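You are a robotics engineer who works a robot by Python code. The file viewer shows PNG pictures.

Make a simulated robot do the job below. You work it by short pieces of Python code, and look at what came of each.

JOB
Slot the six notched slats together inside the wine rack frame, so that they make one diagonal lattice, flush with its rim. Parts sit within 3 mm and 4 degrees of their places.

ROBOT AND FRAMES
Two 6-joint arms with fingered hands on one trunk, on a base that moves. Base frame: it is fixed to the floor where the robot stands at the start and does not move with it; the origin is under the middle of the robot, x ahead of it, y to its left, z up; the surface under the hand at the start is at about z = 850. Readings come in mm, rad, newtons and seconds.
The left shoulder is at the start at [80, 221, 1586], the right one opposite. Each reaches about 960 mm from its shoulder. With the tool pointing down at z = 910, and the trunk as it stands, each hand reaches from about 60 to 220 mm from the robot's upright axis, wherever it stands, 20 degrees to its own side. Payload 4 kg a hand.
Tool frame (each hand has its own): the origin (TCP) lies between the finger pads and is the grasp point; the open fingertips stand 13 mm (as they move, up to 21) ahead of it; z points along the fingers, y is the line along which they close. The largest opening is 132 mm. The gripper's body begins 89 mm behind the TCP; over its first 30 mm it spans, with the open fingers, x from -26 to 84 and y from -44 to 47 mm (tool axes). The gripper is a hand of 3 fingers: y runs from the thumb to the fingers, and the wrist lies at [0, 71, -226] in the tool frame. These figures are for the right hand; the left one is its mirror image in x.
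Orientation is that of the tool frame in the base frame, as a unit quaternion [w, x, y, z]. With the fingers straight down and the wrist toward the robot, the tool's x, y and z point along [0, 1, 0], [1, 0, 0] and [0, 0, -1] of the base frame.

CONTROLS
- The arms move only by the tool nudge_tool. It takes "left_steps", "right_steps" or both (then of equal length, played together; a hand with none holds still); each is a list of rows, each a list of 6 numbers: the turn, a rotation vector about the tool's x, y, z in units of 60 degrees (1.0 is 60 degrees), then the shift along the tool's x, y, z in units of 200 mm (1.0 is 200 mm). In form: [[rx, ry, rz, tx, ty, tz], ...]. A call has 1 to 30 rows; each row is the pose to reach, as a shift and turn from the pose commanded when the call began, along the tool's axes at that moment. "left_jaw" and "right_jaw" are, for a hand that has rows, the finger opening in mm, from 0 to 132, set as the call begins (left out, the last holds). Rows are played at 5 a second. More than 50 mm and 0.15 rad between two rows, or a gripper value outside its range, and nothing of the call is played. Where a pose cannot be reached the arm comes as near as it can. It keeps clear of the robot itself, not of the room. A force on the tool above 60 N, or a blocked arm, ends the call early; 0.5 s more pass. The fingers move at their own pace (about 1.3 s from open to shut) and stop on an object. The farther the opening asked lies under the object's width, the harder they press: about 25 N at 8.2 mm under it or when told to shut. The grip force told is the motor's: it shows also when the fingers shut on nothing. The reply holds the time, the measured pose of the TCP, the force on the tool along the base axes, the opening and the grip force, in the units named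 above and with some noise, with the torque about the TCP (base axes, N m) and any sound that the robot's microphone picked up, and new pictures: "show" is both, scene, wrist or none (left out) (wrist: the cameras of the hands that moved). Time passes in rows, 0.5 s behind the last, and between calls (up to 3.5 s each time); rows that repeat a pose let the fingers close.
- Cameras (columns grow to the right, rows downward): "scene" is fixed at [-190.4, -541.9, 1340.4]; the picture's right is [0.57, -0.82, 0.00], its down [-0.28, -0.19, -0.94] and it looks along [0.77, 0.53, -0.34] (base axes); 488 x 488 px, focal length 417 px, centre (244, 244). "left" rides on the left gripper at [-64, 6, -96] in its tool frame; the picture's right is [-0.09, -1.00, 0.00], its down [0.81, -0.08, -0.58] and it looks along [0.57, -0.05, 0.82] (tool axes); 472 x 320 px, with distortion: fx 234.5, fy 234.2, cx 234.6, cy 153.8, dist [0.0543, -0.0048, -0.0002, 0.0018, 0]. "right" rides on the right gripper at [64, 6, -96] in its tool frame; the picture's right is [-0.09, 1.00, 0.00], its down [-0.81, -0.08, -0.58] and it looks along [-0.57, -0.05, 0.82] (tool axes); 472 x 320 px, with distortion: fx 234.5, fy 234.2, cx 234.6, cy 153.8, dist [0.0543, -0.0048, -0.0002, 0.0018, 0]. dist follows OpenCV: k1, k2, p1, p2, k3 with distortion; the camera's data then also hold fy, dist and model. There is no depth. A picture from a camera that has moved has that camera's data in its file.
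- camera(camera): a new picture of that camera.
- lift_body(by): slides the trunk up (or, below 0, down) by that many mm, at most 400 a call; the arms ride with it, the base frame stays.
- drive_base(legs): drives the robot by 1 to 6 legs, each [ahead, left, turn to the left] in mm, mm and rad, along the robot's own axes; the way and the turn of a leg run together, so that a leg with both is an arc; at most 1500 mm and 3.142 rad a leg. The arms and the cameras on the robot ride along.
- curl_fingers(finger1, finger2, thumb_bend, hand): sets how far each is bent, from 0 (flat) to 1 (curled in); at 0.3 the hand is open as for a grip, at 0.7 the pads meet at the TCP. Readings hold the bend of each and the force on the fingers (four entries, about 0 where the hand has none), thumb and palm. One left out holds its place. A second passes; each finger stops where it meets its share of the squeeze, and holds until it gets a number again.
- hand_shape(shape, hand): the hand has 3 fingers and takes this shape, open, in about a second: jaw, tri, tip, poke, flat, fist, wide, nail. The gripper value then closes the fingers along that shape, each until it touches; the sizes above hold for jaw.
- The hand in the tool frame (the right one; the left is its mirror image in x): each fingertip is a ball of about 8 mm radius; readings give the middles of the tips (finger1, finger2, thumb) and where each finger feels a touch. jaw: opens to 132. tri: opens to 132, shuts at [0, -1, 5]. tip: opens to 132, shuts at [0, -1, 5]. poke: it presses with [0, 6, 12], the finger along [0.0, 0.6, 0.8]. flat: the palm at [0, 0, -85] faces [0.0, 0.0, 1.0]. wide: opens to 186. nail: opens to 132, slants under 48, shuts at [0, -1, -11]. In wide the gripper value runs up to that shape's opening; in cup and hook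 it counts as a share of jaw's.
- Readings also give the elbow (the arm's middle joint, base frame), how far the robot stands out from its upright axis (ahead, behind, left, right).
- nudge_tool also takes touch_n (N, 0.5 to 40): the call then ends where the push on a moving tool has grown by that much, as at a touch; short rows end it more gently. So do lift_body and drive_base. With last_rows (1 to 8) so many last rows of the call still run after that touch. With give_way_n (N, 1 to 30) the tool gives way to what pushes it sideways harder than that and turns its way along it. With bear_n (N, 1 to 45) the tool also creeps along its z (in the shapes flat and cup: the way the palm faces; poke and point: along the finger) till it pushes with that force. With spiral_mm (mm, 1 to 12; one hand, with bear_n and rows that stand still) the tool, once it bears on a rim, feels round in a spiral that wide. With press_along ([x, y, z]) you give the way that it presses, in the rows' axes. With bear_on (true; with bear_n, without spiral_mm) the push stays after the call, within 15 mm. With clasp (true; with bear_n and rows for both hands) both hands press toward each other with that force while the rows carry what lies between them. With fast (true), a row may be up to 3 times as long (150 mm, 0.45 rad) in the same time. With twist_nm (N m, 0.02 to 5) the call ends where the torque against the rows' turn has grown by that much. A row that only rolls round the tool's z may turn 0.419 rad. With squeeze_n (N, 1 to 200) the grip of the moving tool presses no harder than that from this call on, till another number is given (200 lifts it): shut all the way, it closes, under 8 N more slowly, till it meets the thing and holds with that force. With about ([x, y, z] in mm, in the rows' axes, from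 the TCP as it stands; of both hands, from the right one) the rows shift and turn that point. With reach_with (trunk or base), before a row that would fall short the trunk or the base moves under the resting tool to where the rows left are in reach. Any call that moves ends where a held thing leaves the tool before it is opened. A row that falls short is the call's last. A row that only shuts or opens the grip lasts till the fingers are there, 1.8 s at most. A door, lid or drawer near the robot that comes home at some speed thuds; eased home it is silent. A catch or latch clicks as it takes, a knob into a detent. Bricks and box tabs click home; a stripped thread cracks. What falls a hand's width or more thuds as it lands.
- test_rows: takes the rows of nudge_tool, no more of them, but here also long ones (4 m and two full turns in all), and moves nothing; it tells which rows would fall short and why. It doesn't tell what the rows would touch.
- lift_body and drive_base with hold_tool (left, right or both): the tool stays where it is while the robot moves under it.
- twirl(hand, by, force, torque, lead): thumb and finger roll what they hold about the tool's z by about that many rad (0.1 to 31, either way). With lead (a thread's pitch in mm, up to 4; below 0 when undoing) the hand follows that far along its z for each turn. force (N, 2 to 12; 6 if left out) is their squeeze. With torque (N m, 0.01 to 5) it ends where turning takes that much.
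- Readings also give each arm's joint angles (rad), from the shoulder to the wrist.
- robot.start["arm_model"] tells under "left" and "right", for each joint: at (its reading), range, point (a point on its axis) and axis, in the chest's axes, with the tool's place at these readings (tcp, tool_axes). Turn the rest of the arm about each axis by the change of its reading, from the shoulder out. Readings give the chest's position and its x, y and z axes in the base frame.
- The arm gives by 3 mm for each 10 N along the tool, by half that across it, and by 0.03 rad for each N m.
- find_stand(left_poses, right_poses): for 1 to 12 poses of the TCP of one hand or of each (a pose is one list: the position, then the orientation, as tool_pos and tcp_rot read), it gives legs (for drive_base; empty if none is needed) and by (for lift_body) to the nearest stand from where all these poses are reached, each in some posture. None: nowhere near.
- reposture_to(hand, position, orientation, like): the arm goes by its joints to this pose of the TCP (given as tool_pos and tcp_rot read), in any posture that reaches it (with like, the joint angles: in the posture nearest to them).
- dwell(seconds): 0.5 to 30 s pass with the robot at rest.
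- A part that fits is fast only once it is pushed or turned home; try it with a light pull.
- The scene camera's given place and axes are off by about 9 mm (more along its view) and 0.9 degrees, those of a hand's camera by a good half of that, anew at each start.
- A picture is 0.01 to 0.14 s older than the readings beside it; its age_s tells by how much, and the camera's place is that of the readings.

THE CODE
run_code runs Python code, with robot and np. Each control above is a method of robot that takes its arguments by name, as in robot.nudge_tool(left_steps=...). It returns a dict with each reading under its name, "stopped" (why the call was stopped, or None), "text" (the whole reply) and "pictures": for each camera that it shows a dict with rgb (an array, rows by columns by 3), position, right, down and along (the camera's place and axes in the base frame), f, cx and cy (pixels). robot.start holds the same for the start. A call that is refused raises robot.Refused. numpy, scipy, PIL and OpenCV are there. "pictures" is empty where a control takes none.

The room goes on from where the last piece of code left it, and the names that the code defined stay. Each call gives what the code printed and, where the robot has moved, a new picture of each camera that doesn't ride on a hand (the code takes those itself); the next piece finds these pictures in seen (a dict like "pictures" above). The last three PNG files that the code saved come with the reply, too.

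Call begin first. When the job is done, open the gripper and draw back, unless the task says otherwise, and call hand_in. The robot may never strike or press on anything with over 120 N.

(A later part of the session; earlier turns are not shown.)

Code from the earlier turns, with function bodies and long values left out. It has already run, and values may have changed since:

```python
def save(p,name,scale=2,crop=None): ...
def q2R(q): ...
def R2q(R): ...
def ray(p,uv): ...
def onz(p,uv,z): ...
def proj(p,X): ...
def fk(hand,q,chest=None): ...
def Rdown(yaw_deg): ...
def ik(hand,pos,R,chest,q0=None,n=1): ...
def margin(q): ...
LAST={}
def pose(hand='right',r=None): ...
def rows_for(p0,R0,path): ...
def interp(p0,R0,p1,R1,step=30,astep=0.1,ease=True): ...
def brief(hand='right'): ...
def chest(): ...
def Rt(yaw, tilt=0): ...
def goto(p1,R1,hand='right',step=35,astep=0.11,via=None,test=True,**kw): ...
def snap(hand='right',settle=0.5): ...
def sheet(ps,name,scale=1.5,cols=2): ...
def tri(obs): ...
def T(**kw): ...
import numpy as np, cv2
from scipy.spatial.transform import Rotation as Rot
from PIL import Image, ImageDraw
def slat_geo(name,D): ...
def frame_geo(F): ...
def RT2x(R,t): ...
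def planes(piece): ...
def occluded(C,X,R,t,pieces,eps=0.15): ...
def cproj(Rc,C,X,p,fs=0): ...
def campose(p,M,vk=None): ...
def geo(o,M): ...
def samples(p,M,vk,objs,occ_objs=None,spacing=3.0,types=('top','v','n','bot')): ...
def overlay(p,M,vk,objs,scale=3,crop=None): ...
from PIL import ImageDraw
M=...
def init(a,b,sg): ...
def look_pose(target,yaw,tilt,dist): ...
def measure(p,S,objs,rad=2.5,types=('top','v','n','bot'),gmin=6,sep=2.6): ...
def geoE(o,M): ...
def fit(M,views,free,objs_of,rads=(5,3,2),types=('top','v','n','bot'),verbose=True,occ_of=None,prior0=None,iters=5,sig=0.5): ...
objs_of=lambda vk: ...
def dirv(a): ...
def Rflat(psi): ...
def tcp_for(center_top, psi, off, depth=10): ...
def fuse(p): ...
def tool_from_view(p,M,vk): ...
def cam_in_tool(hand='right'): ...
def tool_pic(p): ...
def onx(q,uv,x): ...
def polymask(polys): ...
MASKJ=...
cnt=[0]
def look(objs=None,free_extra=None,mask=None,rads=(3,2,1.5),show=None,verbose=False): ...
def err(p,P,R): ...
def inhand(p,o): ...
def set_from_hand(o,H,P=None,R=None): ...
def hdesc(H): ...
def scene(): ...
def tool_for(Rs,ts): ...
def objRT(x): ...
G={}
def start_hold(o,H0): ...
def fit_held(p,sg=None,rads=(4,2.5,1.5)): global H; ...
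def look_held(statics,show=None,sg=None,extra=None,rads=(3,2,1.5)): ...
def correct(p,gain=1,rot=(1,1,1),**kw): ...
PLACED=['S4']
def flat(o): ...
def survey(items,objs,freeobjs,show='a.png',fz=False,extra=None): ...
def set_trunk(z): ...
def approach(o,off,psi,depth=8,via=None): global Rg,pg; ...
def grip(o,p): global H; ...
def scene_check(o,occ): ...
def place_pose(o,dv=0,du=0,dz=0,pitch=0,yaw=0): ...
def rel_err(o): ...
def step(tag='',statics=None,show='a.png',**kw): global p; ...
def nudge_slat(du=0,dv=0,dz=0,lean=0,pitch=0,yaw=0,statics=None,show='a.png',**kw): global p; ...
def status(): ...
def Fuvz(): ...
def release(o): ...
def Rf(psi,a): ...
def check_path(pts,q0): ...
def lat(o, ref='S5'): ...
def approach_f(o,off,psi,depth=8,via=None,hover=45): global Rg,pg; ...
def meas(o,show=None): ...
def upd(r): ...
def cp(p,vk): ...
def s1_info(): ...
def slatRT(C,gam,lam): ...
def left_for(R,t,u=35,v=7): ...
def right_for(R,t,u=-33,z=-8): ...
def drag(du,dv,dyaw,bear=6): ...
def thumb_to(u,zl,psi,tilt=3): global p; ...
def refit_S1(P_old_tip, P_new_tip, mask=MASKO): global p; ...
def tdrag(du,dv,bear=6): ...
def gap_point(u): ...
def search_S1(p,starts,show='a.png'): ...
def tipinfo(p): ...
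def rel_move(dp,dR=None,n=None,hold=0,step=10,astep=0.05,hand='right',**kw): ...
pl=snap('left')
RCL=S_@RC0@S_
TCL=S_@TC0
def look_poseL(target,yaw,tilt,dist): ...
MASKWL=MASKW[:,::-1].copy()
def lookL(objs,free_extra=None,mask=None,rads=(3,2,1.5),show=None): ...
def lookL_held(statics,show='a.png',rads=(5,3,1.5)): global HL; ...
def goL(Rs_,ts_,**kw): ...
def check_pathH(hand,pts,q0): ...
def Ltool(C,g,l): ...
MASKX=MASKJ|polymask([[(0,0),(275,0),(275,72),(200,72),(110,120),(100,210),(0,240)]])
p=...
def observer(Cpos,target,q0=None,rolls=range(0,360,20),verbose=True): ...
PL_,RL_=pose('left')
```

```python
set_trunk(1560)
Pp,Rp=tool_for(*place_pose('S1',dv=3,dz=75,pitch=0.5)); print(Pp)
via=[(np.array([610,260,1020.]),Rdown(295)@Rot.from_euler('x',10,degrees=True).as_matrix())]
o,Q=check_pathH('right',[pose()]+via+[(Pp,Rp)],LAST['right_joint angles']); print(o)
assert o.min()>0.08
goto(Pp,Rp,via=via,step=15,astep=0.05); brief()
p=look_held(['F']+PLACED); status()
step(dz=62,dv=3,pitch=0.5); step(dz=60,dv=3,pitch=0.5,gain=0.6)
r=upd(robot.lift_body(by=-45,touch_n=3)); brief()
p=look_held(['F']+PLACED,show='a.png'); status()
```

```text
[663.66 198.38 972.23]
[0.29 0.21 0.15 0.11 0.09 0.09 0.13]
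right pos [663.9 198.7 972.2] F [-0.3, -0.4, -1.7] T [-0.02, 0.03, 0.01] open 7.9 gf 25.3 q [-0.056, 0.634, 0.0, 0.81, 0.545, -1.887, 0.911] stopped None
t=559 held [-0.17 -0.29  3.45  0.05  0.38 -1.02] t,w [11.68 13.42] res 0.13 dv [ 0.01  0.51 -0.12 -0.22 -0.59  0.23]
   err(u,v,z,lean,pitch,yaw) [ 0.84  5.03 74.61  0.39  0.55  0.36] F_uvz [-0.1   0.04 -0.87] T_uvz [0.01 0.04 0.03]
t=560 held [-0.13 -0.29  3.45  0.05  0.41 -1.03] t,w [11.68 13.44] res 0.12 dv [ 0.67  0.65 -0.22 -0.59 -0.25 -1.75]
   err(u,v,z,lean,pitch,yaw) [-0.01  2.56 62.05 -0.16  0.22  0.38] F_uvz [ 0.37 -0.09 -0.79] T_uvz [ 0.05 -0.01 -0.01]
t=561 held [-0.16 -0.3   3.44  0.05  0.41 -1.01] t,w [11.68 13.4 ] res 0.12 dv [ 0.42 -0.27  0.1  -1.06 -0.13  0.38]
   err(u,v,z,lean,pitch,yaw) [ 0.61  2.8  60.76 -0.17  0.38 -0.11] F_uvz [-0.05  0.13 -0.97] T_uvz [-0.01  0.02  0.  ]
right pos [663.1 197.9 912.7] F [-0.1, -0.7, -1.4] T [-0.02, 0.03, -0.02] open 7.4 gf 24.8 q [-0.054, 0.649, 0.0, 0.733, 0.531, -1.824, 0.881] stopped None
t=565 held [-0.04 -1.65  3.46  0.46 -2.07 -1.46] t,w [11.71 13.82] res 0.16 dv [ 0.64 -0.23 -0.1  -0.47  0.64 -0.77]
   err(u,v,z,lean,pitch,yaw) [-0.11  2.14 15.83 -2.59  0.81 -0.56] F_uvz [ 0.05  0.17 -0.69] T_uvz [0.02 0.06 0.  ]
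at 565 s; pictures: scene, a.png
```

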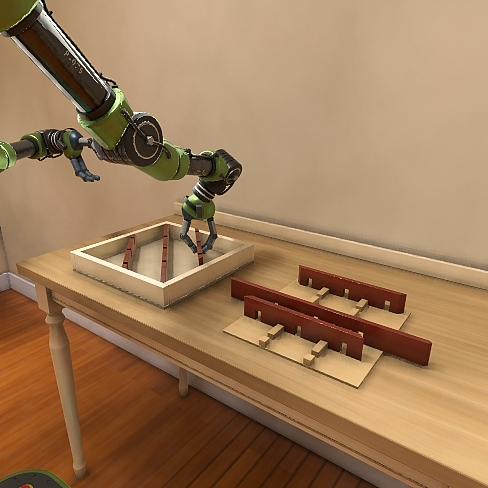

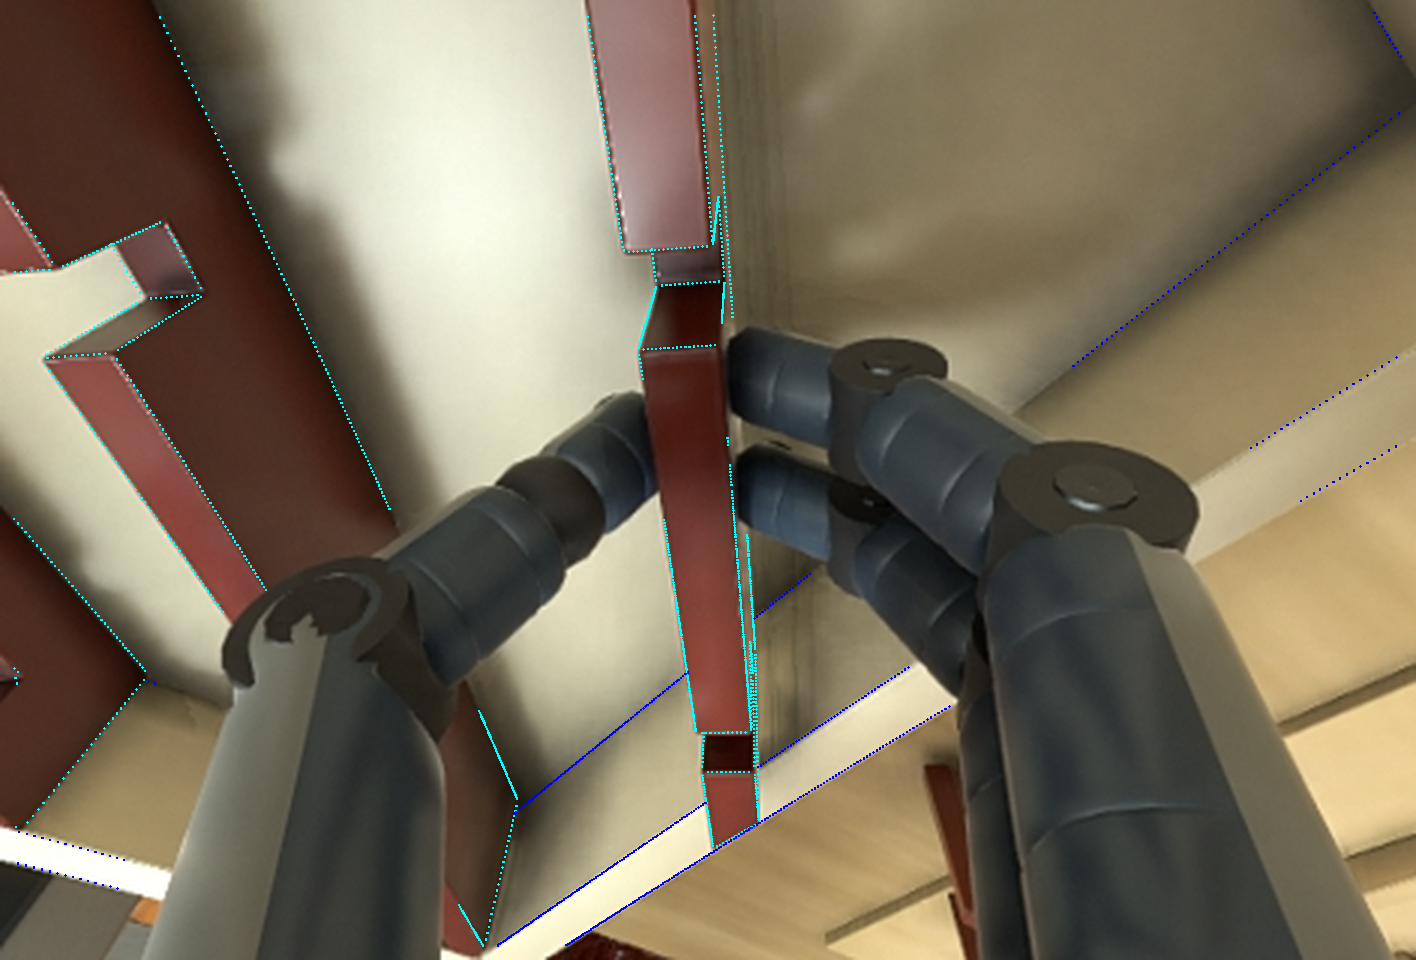

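```python
upd(robot.hand_shape(shape='wide',hand='left'))
o=observer((660,550,1080),(640,270,906),rolls=(190,),verbose=True)
_,_,PO,RO,_=o[0]
goto(PO,RO,hand='left',step=15,astep=0.06); brief('left')
def hand_mask(pl,hand='right'):
    P,R=pose(hand); Rc,C,_=campose(pl,M,None); mk=Image.new('L',(472,320)); d=ImageDraw.Draw(mk)
    ft=np.array(LAST[hand+'_fingertips']); segs=[]
    for t in ft:
        s=np.sign(t[1]); a=abs(t[1]); dip=np.array([t[0],s*(a+15*(1-a/75)+1),-16]); pip=np.array([t[0],s*(38+a*0.36),-45]); base=np.array([t[0],s*30,-95])
        segs+=[(t,dip,12),(dip,pip,14),(pip,base,17)]
    segs+=[(np.array([0,0,-110.]),np.array([0,50,-200.]),50),(np.array([30,5,-110.]),np.array([70,5,-105.]),24)]
    for a,b,r in segs:
        for s in np.linspace(0,1,8):
            X=P+R@(a+(b-a)*s); z=(X-C)@Rc[:,2]
            if z<20: continue
            u,v=cproj(Rc,C,X[None],pl)[0]; rr=r*pl['f']/z*1.1; d.ellipse([u-rr,v-rr,u+rr,v+rr],fill=1)
    return np.array(mk)>0
def look2(statics=None,show='a.png',showL='b.png',free_st=None):
    global p,pl
    statics=statics or ['F']+PLACED; o=G['o']
    p=look_held(statics); eR=rel_err(o)
    pl=fuse(snap('left',settle=0)); pl['mask']=MASKWL|hand_mask(pl); cnt[0]+=1; vk='k%d'%cnt[0]; pl['vk']=vk
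    fit(M,{vk:pl},{'v_'+vk:[.6,.6,.6,1.5,1.5,1.5]},lambda k:statics,rads=(3,2),verbose=False,occ_of=lambda k:[o])
    fr={'v_'+vk:[.6,.6,.6,1.5,1.5,1.5],'v_'+p['vk']:[.45,.45,.45,1.1,1.1,1.1],o:[1,1,1,.3,2,1]}; fr.update(free_st or {})
    SD,det=fit(M,{vk:pl,p['vk']:p},fr,lambda k:statics+[o],rads=(3,2,1.5),verbose=False,types=('top','v','n','bot'))
    p['P'],p['R']=tool_from_view(p,M,p['vk'])
    print('   right only',eR); status()
    if show: Image.fromarray(overlay(p,M,p['vk'],statics+[o],3)).save(show)
    if showL: Image.fromarray(overlay(pl,M,vk,statics+[o],3)).save(showL)
look2()
```

```text
190 0.1 [ 654.03  453.96 1016.59] tips [ 760.33  428.64 1041.63] [ 547.    483.31 1000.67] wrist [ 570.16  562.35 1209.81] [ 0.02  0.19  0.    1.64  0.58 -1.06  2.9 ]
left pos [ 654.9  453.4 1017.7] F [0.2, -0.2, 0.2] T [0.01, -0.01, 0.0] open 184.5 gf 0.0 q [0.019, 0.185, 0.0, 1.655, 0.586, -1.066, 2.899] stopped None
t=572 held [-0.16 -0.98  3.46  0.15 -1.44 -1.27] t,w [11.72 13.8 ] res 0.12 dv [ 0.73 -0.22 -0.2  -0.6   0.85 -0.9 ]
   right only [-0.16  1.99 15.43 -1.9   0.61 -0.27]
   err(u,v,z,lean,pitch,yaw) [-0.88  2.47 14.22 -1.78  1.1  -0.18] F_uvz [ 0.02 -0.23 -1.  ] T_uvz [-0.04 -0.01  0.02]
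at 572 s; pictures: scene, a.png, b.png
```

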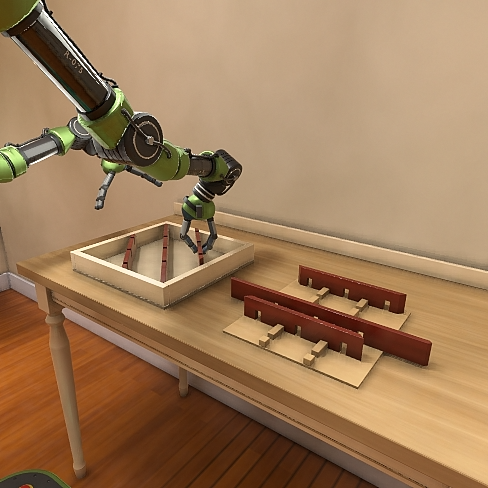

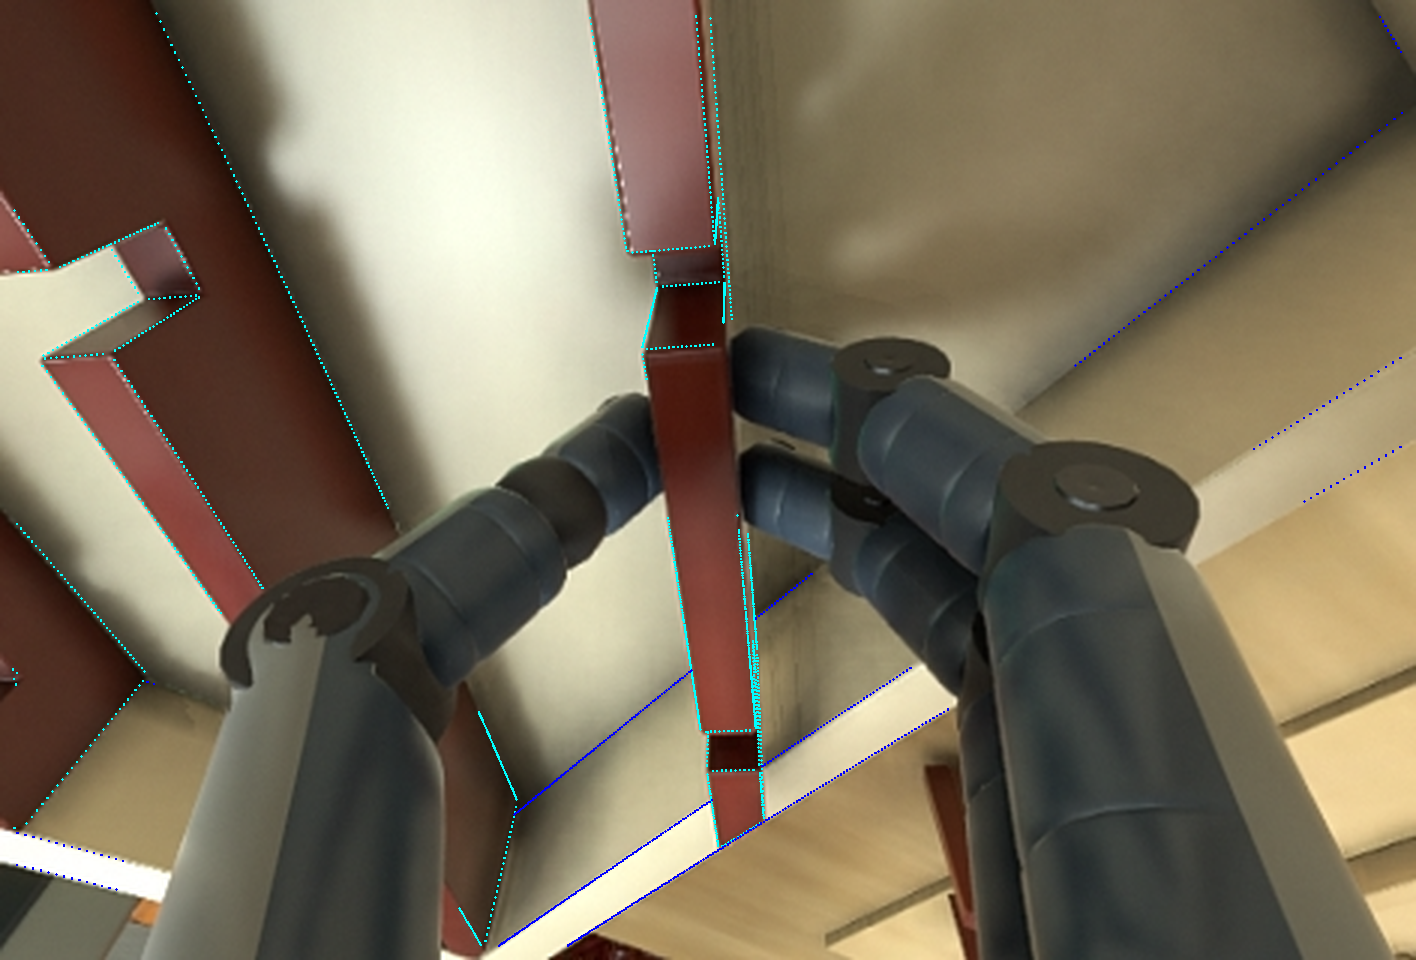

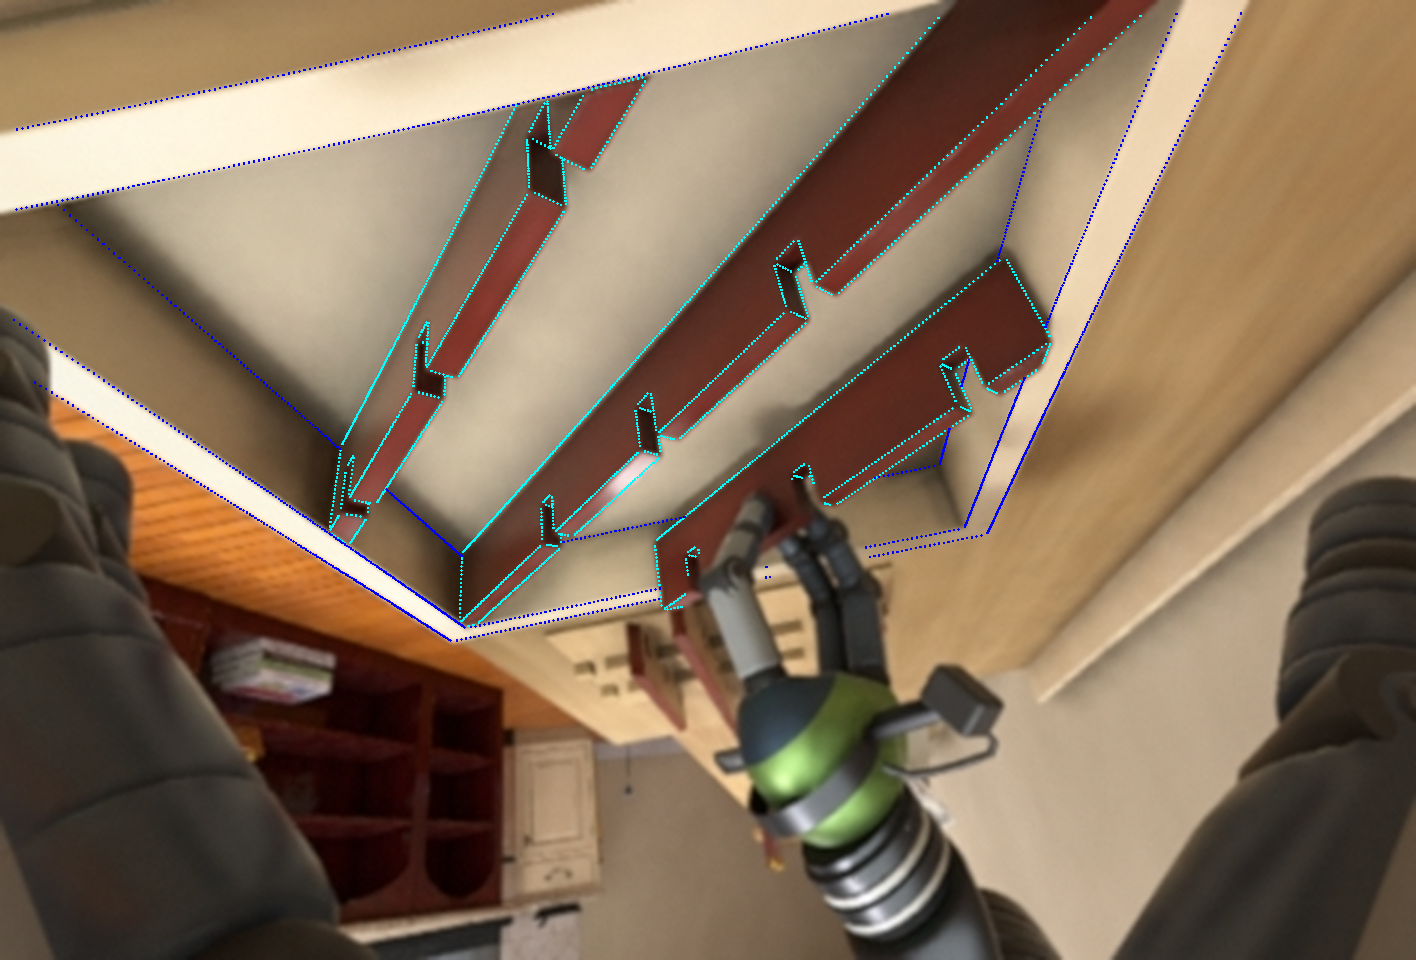

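```python
p=look_held(['F']+PLACED); status()
step(dz=5,dv=1.2,du=-0.4,pitch=0.4,gain=0.9)
step(dz=3,dv=0.5,du=-0.5,pitch=0.4,rot=(.5,.5,.4),gain=0.6)
step(dz=2.2,dv=0.5,du=-0.5,pitch=0.4,rot=(.5,.5,.4),gain=0.5)
look2()
```

```text
t=572 held [-0.17 -1.    3.46  0.15 -1.36 -1.3 ] t,w [11.73 13.79] res 0.13 dv [ 0.72 -0.27 -0.16 -0.65  0.91 -0.79]
   err(u,v,z,lean,pitch,yaw) [-0.14  2.06 15.46 -1.83  0.63 -0.26] F_uvz [-0.14 -0.11 -1.15] T_uvz [-0.    0.03 -0.01]
t=574 held [-0.21 -0.97  3.45  0.15 -1.42 -1.33] t,w [11.73 13.87] res 0.13 dv [ 0.95  0.21 -0.63  0.46  0.37  0.34]
   err(u,v,z,lean,pitch,yaw) [-0.65  1.01  5.98  0.09  0.59 -0.23] F_uvz [-0.03  0.47 -0.8 ] T_uvz [-0.01  0.01  0.01]
t=576 held [-0.   -0.85  3.48  0.15 -1.92 -1.39] t,w [11.74 13.42] res 0.14 dv [ 0.82  0.15 -0.39  0.59  0.11 -0.72]
   err(u,v,z,lean,pitch,yaw) [-0.37  0.76  4.49 -0.41  0.63 -0.23] F_uvz [ 0.08 -0.15 -0.8 ] T_uvz [ 0.01  0.01 -0.02]
t=576 held [-0.01 -0.86  3.49  0.14 -1.86 -1.39] t,w [11.76 13.43] res 0.15 dv [ 0.6   0.56 -0.22  0.86  0.9  -0.51]
   err(u,v,z,lean,pitch,yaw) [-0.91  0.93  3.76 -0.35  0.63 -0.23] F_uvz [-0.06  0.14 -1.08] T_uvz [-0.01  0.01 -0.01]
t=577 held [-0.   -0.83  3.49  0.14 -2.01 -1.39] t,w [11.76 13.41] res 0.15 dv [ 0.4   0.4  -0.07  0.83 -0.13 -1.01]
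   right only [-0.94  0.77  3.88 -0.54  0.58 -0.26]
   err(u,v,z,lean,pitch,yaw) [-1.94  1.43  2.51 -0.29  1.08 -0.18] F_uvz [ 0.1   0.02 -0.58] T_uvz [-0.02  0.03  0.01]
at 577 s; pictures: scene, a.png, b.png
```

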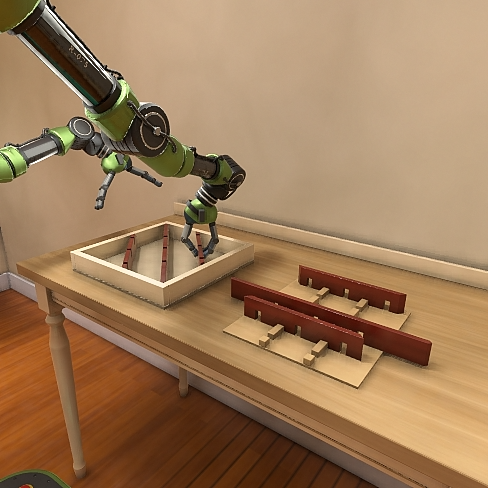

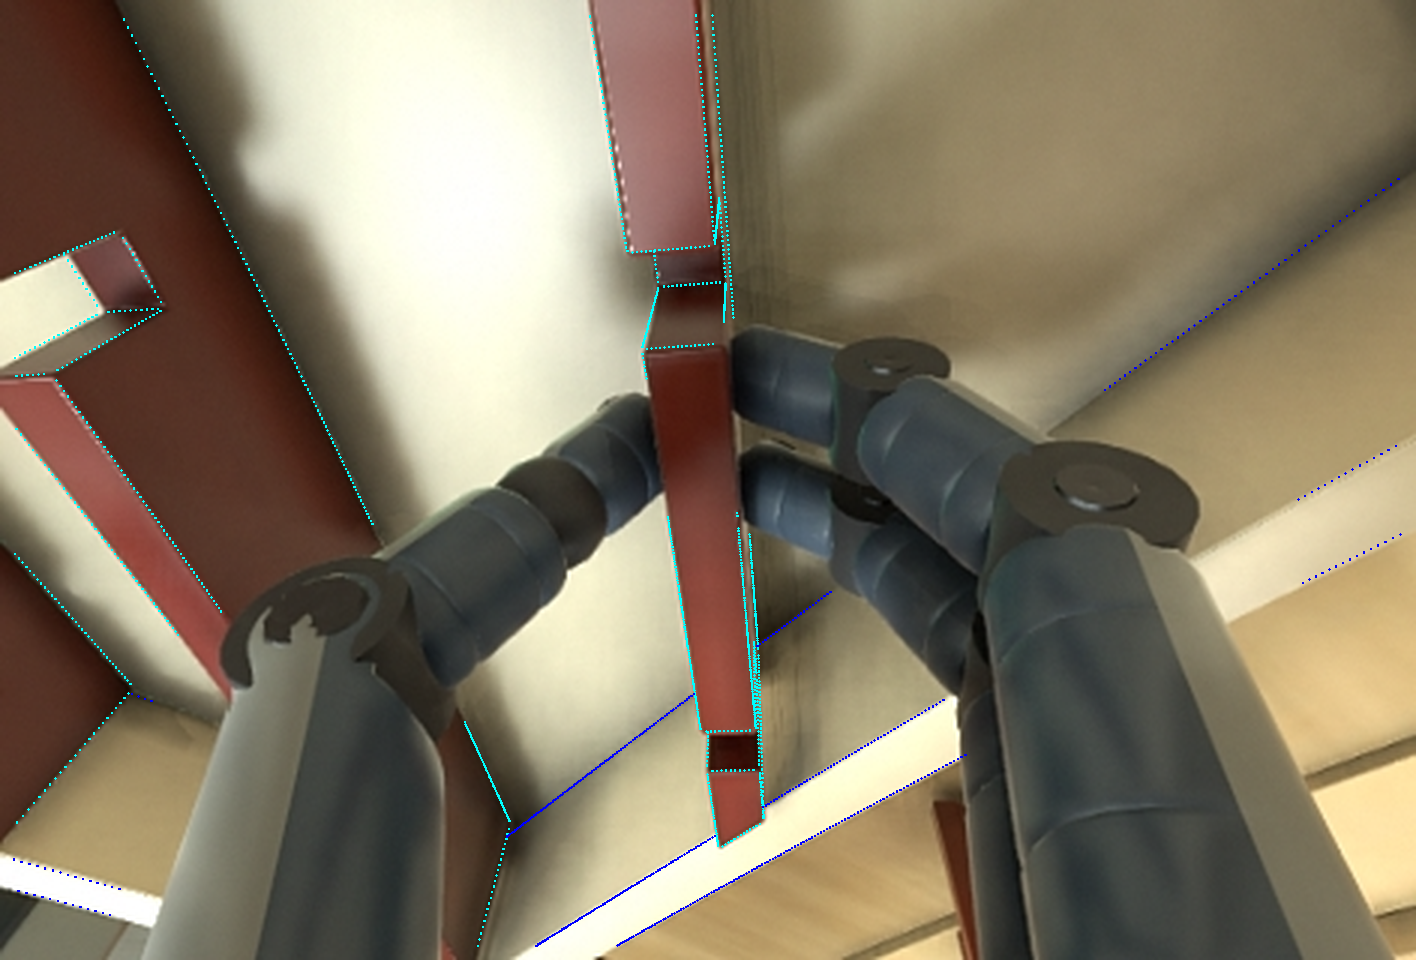

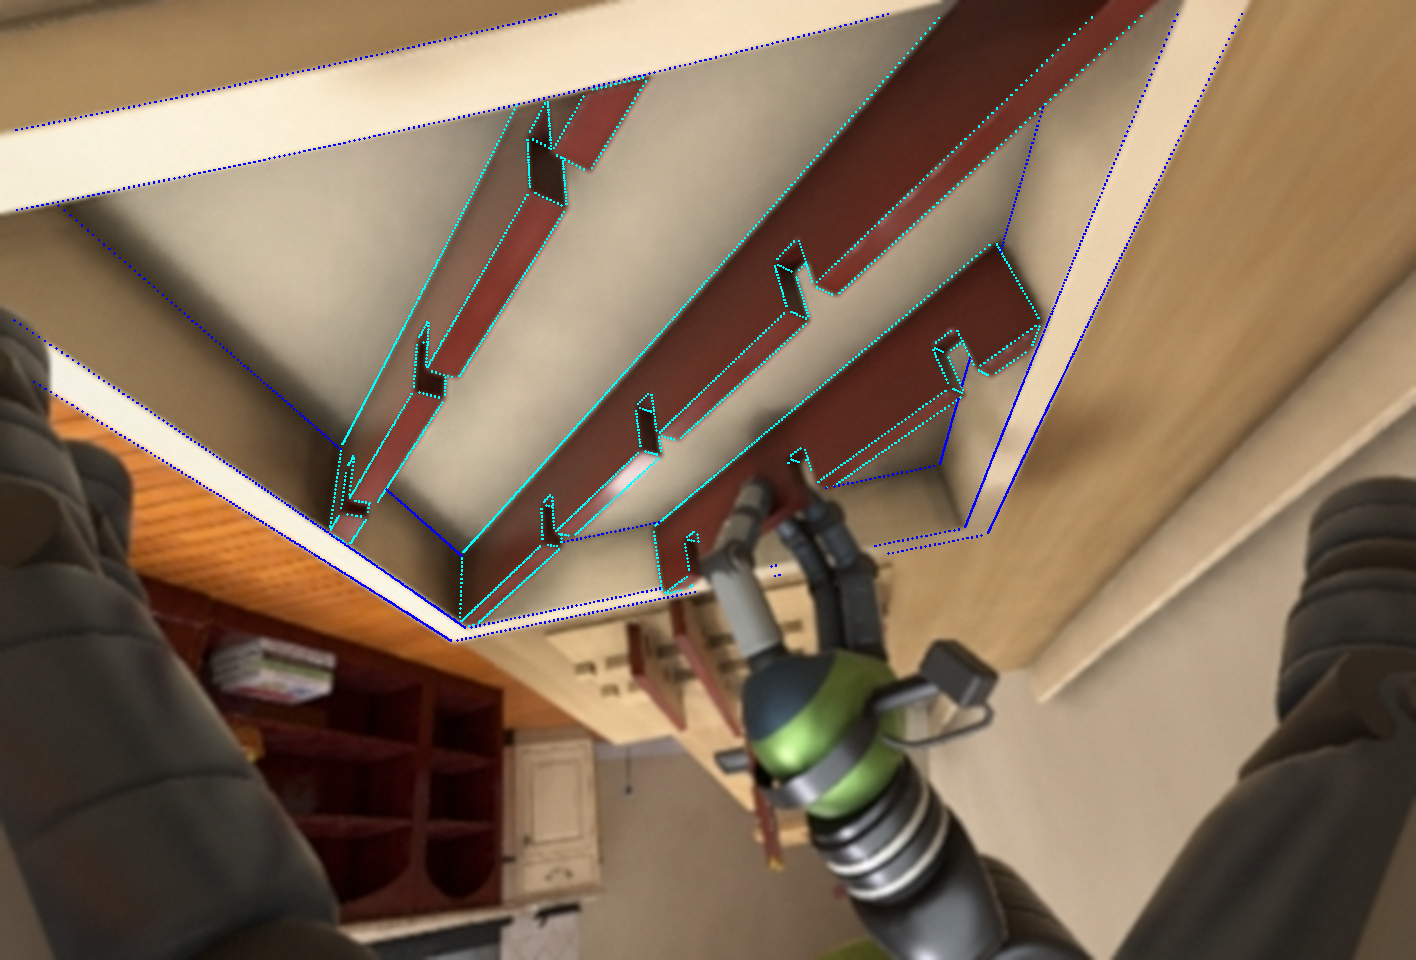

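```python
nudge_slat(du=0.5,dv=-0.2,yaw=0.22,pitch=-0.2,lean=0.3,dz=-0.5)
for i in range(5):
    nudge_slat(dz=-0.9)
    if Fuvz()[2]>-0.1: break
look2()
```

```text
t=578 held [-0.22 -0.93  3.45  0.15 -1.55 -1.33] t,w [11.74 13.89] res 0.12 dv [ 0.64  0.29 -0.33  0.86 -0.34 -0.67]
   err(u,v,z,lean,pitch,yaw) [-0.04  0.84  3.41  0.39 -0.05  0.34] F_uvz [-0.27 -0.15 -1.61] T_uvz [-0.04 -0.   -0.02]
t=579 held [-0.23 -0.93  3.46  0.15 -1.52 -1.35] t,w [11.74 13.89] res 0.15 dv [ 0.64 -0.38 -0.9   0.49  0.3   0.38]
   err(u,v,z,lean,pitch,yaw) [-0.35  0.95  2.47  0.42  0.06  0.39] F_uvz [-0.28 -0.01 -0.53] T_uvz [-0.02  0.04  0.  ]
t=581 held [-0.26 -0.93  3.46  0.13 -1.52 -1.15] t,w [11.76 13.89] res 0.13 dv [ 0.61  0.03 -0.13  0.65 -0.76 -0.92]
   err(u,v,z,lean,pitch,yaw) [ 0.07  1.61  1.36  0.42 -0.22  0.36] F_uvz [-0.39 -0.35 -0.73] T_uvz [-0.    0.06  0.02]
t=582 held [-0.12  0.03  3.47  0.39  0.11 -1.26] t,w [11.72 13.3 ] res 0.15 dv [ 0.67  0.14 -0.29  0.85  0.16 -0.47]
   err(u,v,z,lean,pitch,yaw) [-0.02  1.61  0.88  2.09 -0.07  0.14] F_uvz [0.33 0.17 0.33] T_uvz [-0.02  0.01 -0.02]
t=582 held [-0.12 -0.02  3.48  0.38 -0.02 -1.26] t,w [11.72 13.3 ] res 0.16 dv [ 0.62  0.13 -0.18  0.76 -0.36 -0.59]
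   right only [-0.01  1.56  0.97  1.94 -0.09  0.13]
   err(u,v,z,lean,pitch,yaw) [-0.49  2.25  0.25  2.35  0.15  0.22] F_uvz [ 0.02 -0.4   0.19] T_uvz [ 0.03  0.   -0.02]
at 582 s; pictures: scene, a.png, b.png
```

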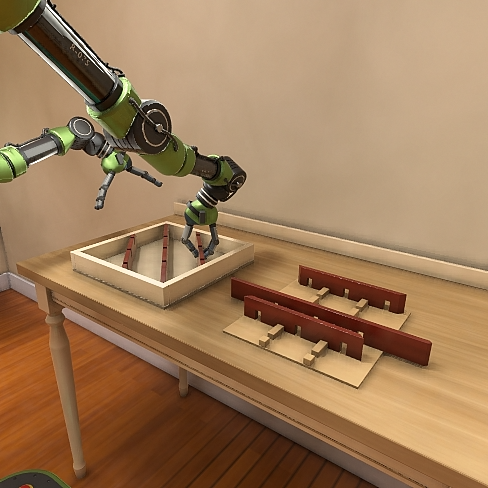

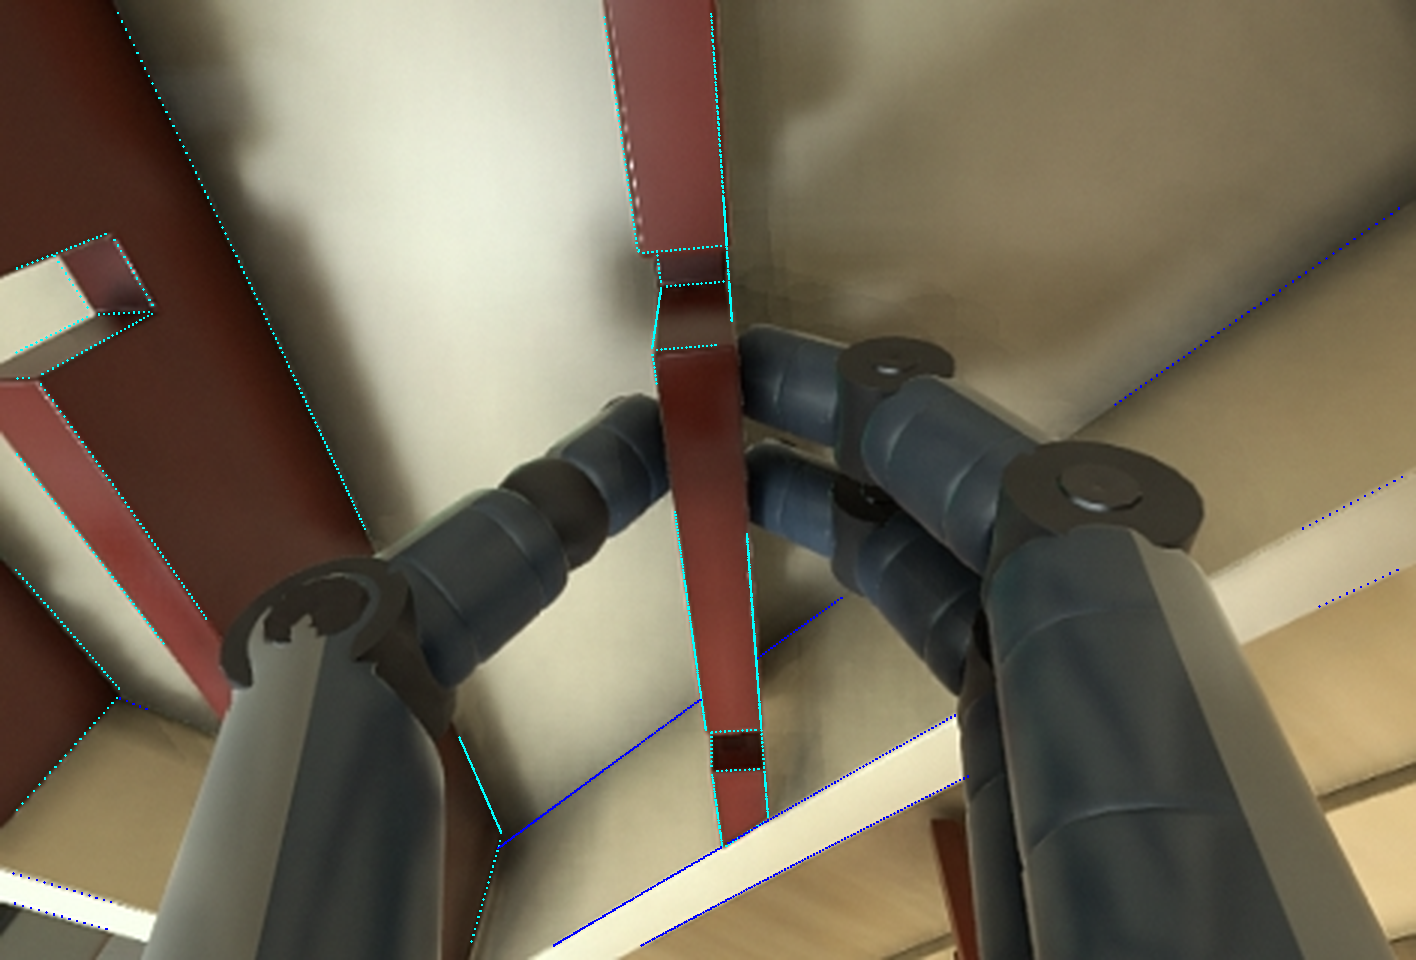

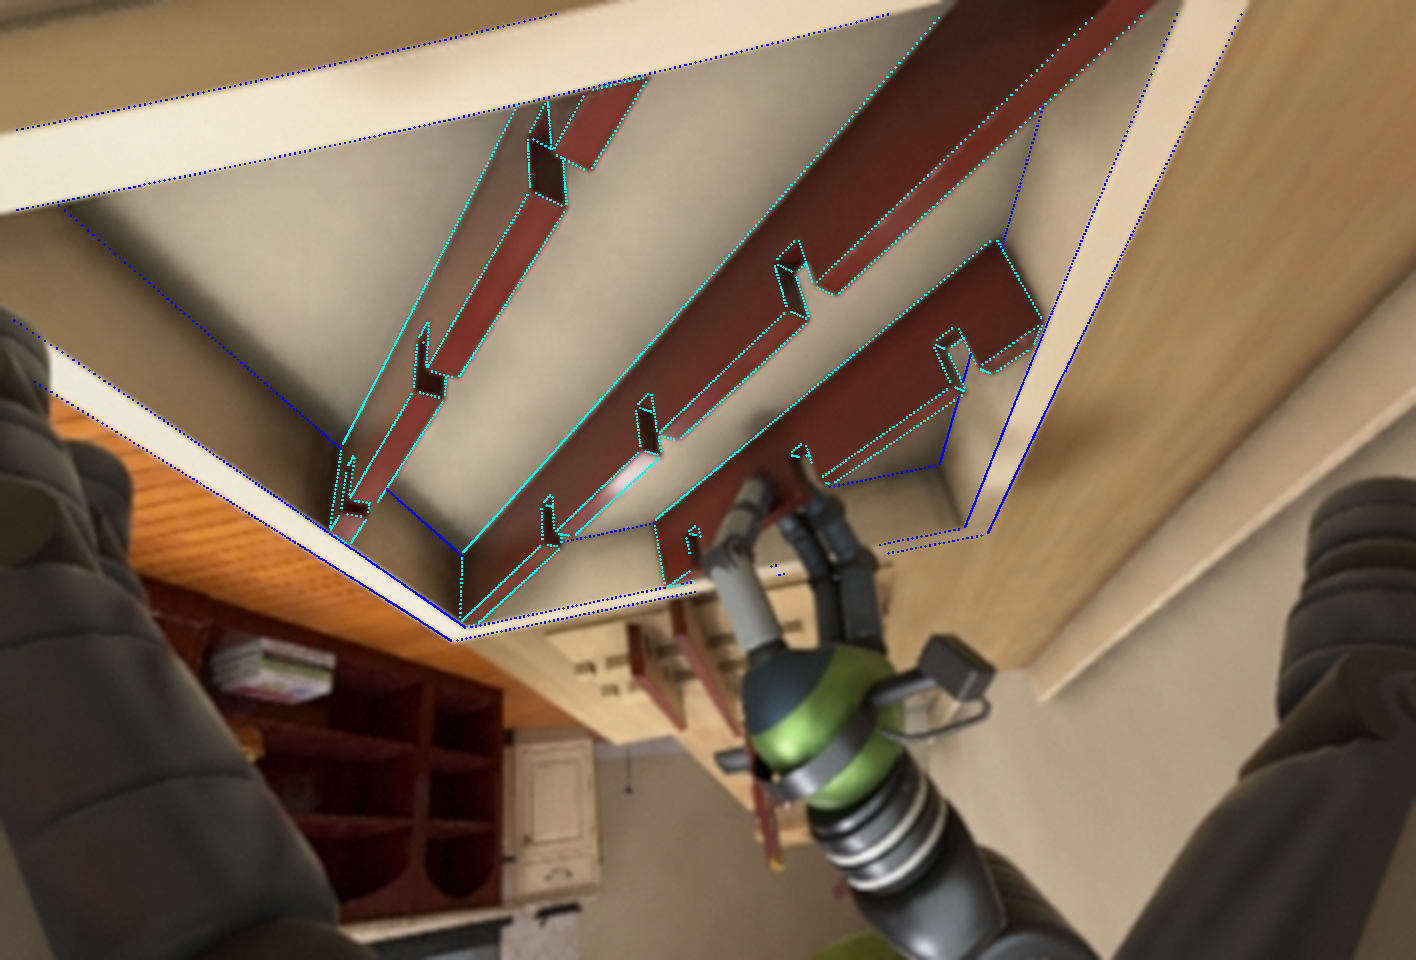

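```python
nudge_slat(dz=1.8)
r=upd(robot.nudge_tool(right_steps=[[0]*6]*4,right_jaw=3.5)); brief()
p=look_held(['F']+PLACED); status()
step(dz=2.5,dv=0.55,du=-0.3,pitch=0.0,rot=(.9,.3,.4),gain=0.8)
for i in range(2):
    upd(robot.dwell(seconds=2)); p=look_held(['F']+PLACED); status(); brief()
```

```text
t=583 held [-0.07  0.07  3.49  0.41 -0.04 -1.41] t,w [11.71 13.32] res 0.16 dv [ 0.41 -0.1  -0.8   1.04 -0.7  -0.25]
   err(u,v,z,lean,pitch,yaw) [-0.5   1.64  2.11  1.91  0.12  0.11] F_uvz [-0.1  -0.24 -0.67] T_uvz [-0.    0.04 -0.01]
right pos [664.8 194.6 900. ] F [0.0, 0.7, -0.6] T [0.01, 0.04, 0.0] open 8.3 gf 13.3 q [-0.038, 0.723, 0.0, 0.545, 0.543, -1.761, 0.799] stopped None
t=585 held [ 0.15 -0.45  3.54  0.27  0.35 -1.23] t,w [11.63 13.37] res 0.19 dv [ 0.65 -0.07 -0.71  0.44 -0.55 -1.3 ]
   err(u,v,z,lean,pitch,yaw) [ 0.16  2.32  2.46  2.29 -0.18  0.32] F_uvz [ 0.08 -0.21 -0.51] T_uvz [0.03 0.   0.02]
t=586 held [ 0.18 -0.55  3.54  0.25  0.35 -1.14] t,w [11.61 13.42] res 0.18 dv [ 0.53 -0.66 -0.25 -0.14  0.44 -0.28]
   err(u,v,z,lean,pitch,yaw) [-0.58  1.24  2.64  0.69  0.19  0.35] F_uvz [ 0.41 -0.07 -1.21] T_uvz [0.01 0.   0.  ]
t=589 held [ 0.18 -0.55  3.54  0.26  0.35 -1.15] t,w [11.61 13.39] res 0.18 dv [ 0.55 -0.67 -0.22 -0.14  0.24 -0.51]
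   err(u,v,z,lean,pitch,yaw) [-0.66  1.24  2.66  0.68  0.18  0.32] F_uvz [ 0.39  0.17 -0.81] T_uvz [-0.01  0.01 -0.03]
right pos [664.7 194.9 900. ] F [-0.4, 0.2, -1.0] T [-0.02, 0.0, -0.03] open 7.6 gf 12.3 q [-0.047, 0.695, 0.0, 0.607, 0.527, -1.77, 0.822] stopped None
t=591 held [ 0.18 -0.55  3.54  0.26  0.35 -1.15] t,w [11.61 13.43] res 0.18 dv [ 0.5  -0.66 -0.21 -0.16  0.07 -0.48]
   err(u,v,z,lean,pitch,yaw) [-0.68  1.26  2.67  0.67  0.18  0.32] F_uvz [ 0.19  0.44 -0.68] T_uvz [ 0.01 -0.01 -0.02]
right pos [664.7 194.9 900. ] F [0.2, 0.1, -1.2] T [0.02, 0.0, -0.02] open 7.6 gf 12.5 q [-0.047, 0.695, 0.0, 0.607, 0.527, -1.77, 0.822] stopped None
at 591 s; pictures: scene, a.png
```

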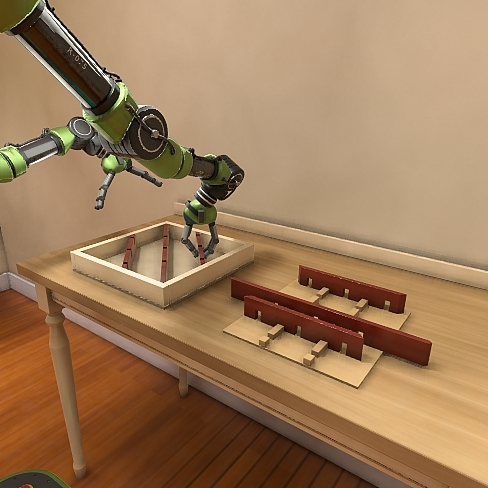

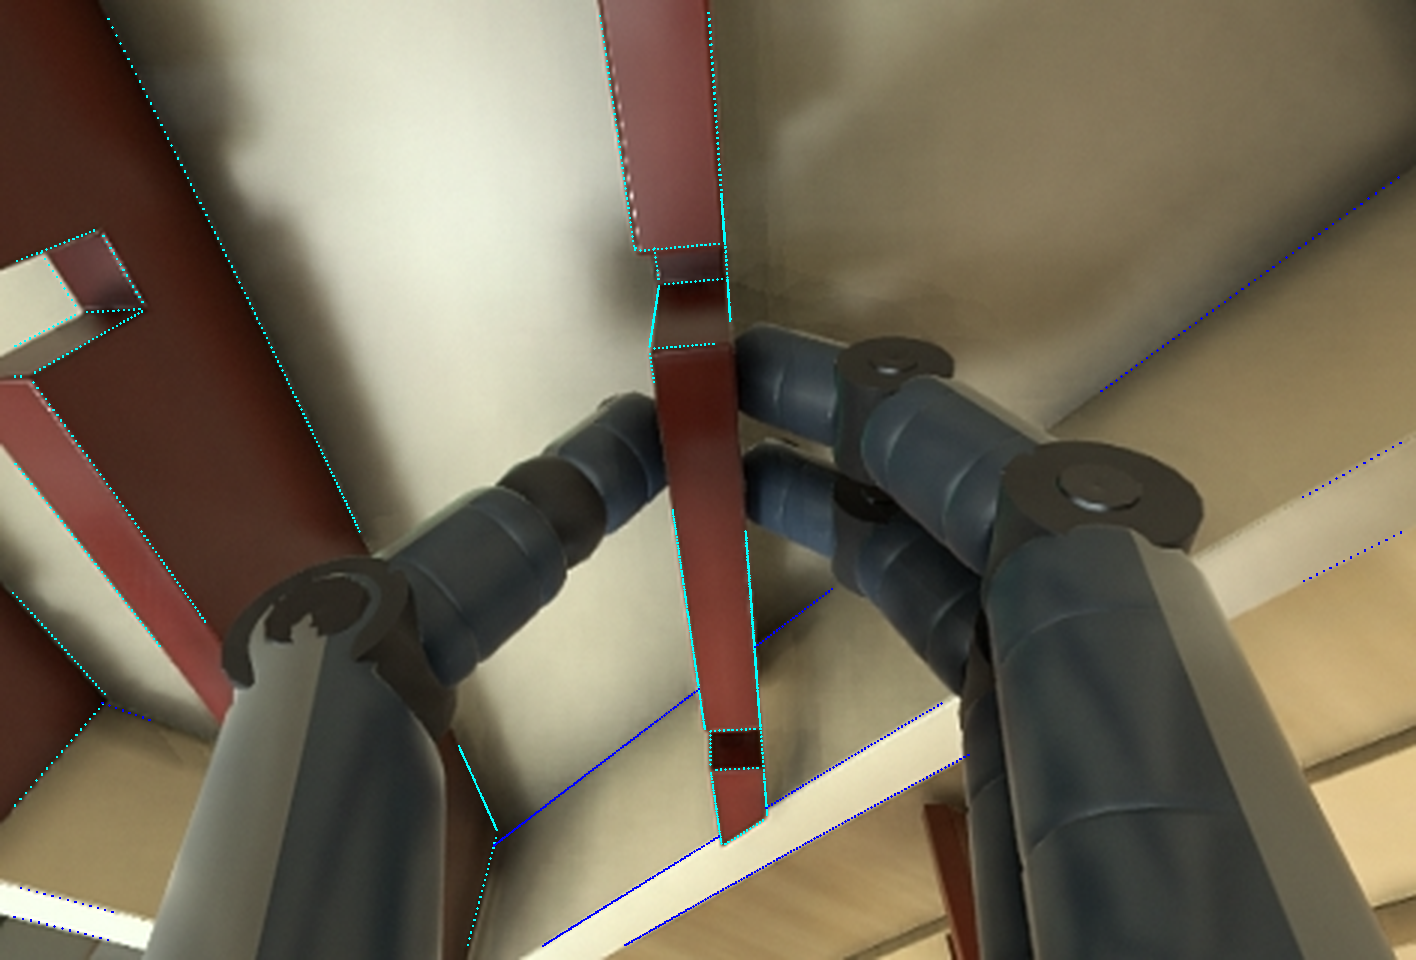

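```python
nudge_slat(yaw=-0.1,dv=-0.25,du=0.1,lean=-0.2)
if rel_err('S1')[5]>0.2: nudge_slat(yaw=-0.1)
if rel_err('S1')[5]>0.2: nudge_slat(yaw=-0.1)
```

```text
t=592 held [ 0.17 -0.55  3.54  0.03  0.46 -0.85] t,w [11.62 13.41] res 0.19 dv [ 0.01  0.33  0.22  0.99  0.66 -0.63]
   err(u,v,z,lean,pitch,yaw) [-0.08  0.64  2.39  0.34 -0.03  0.  ] F_uvz [ 0.14 -0.2  -0.88] T_uvz [ 0.01  0.01 -0.01]
at 592 s; pictures: scene, a.png
```

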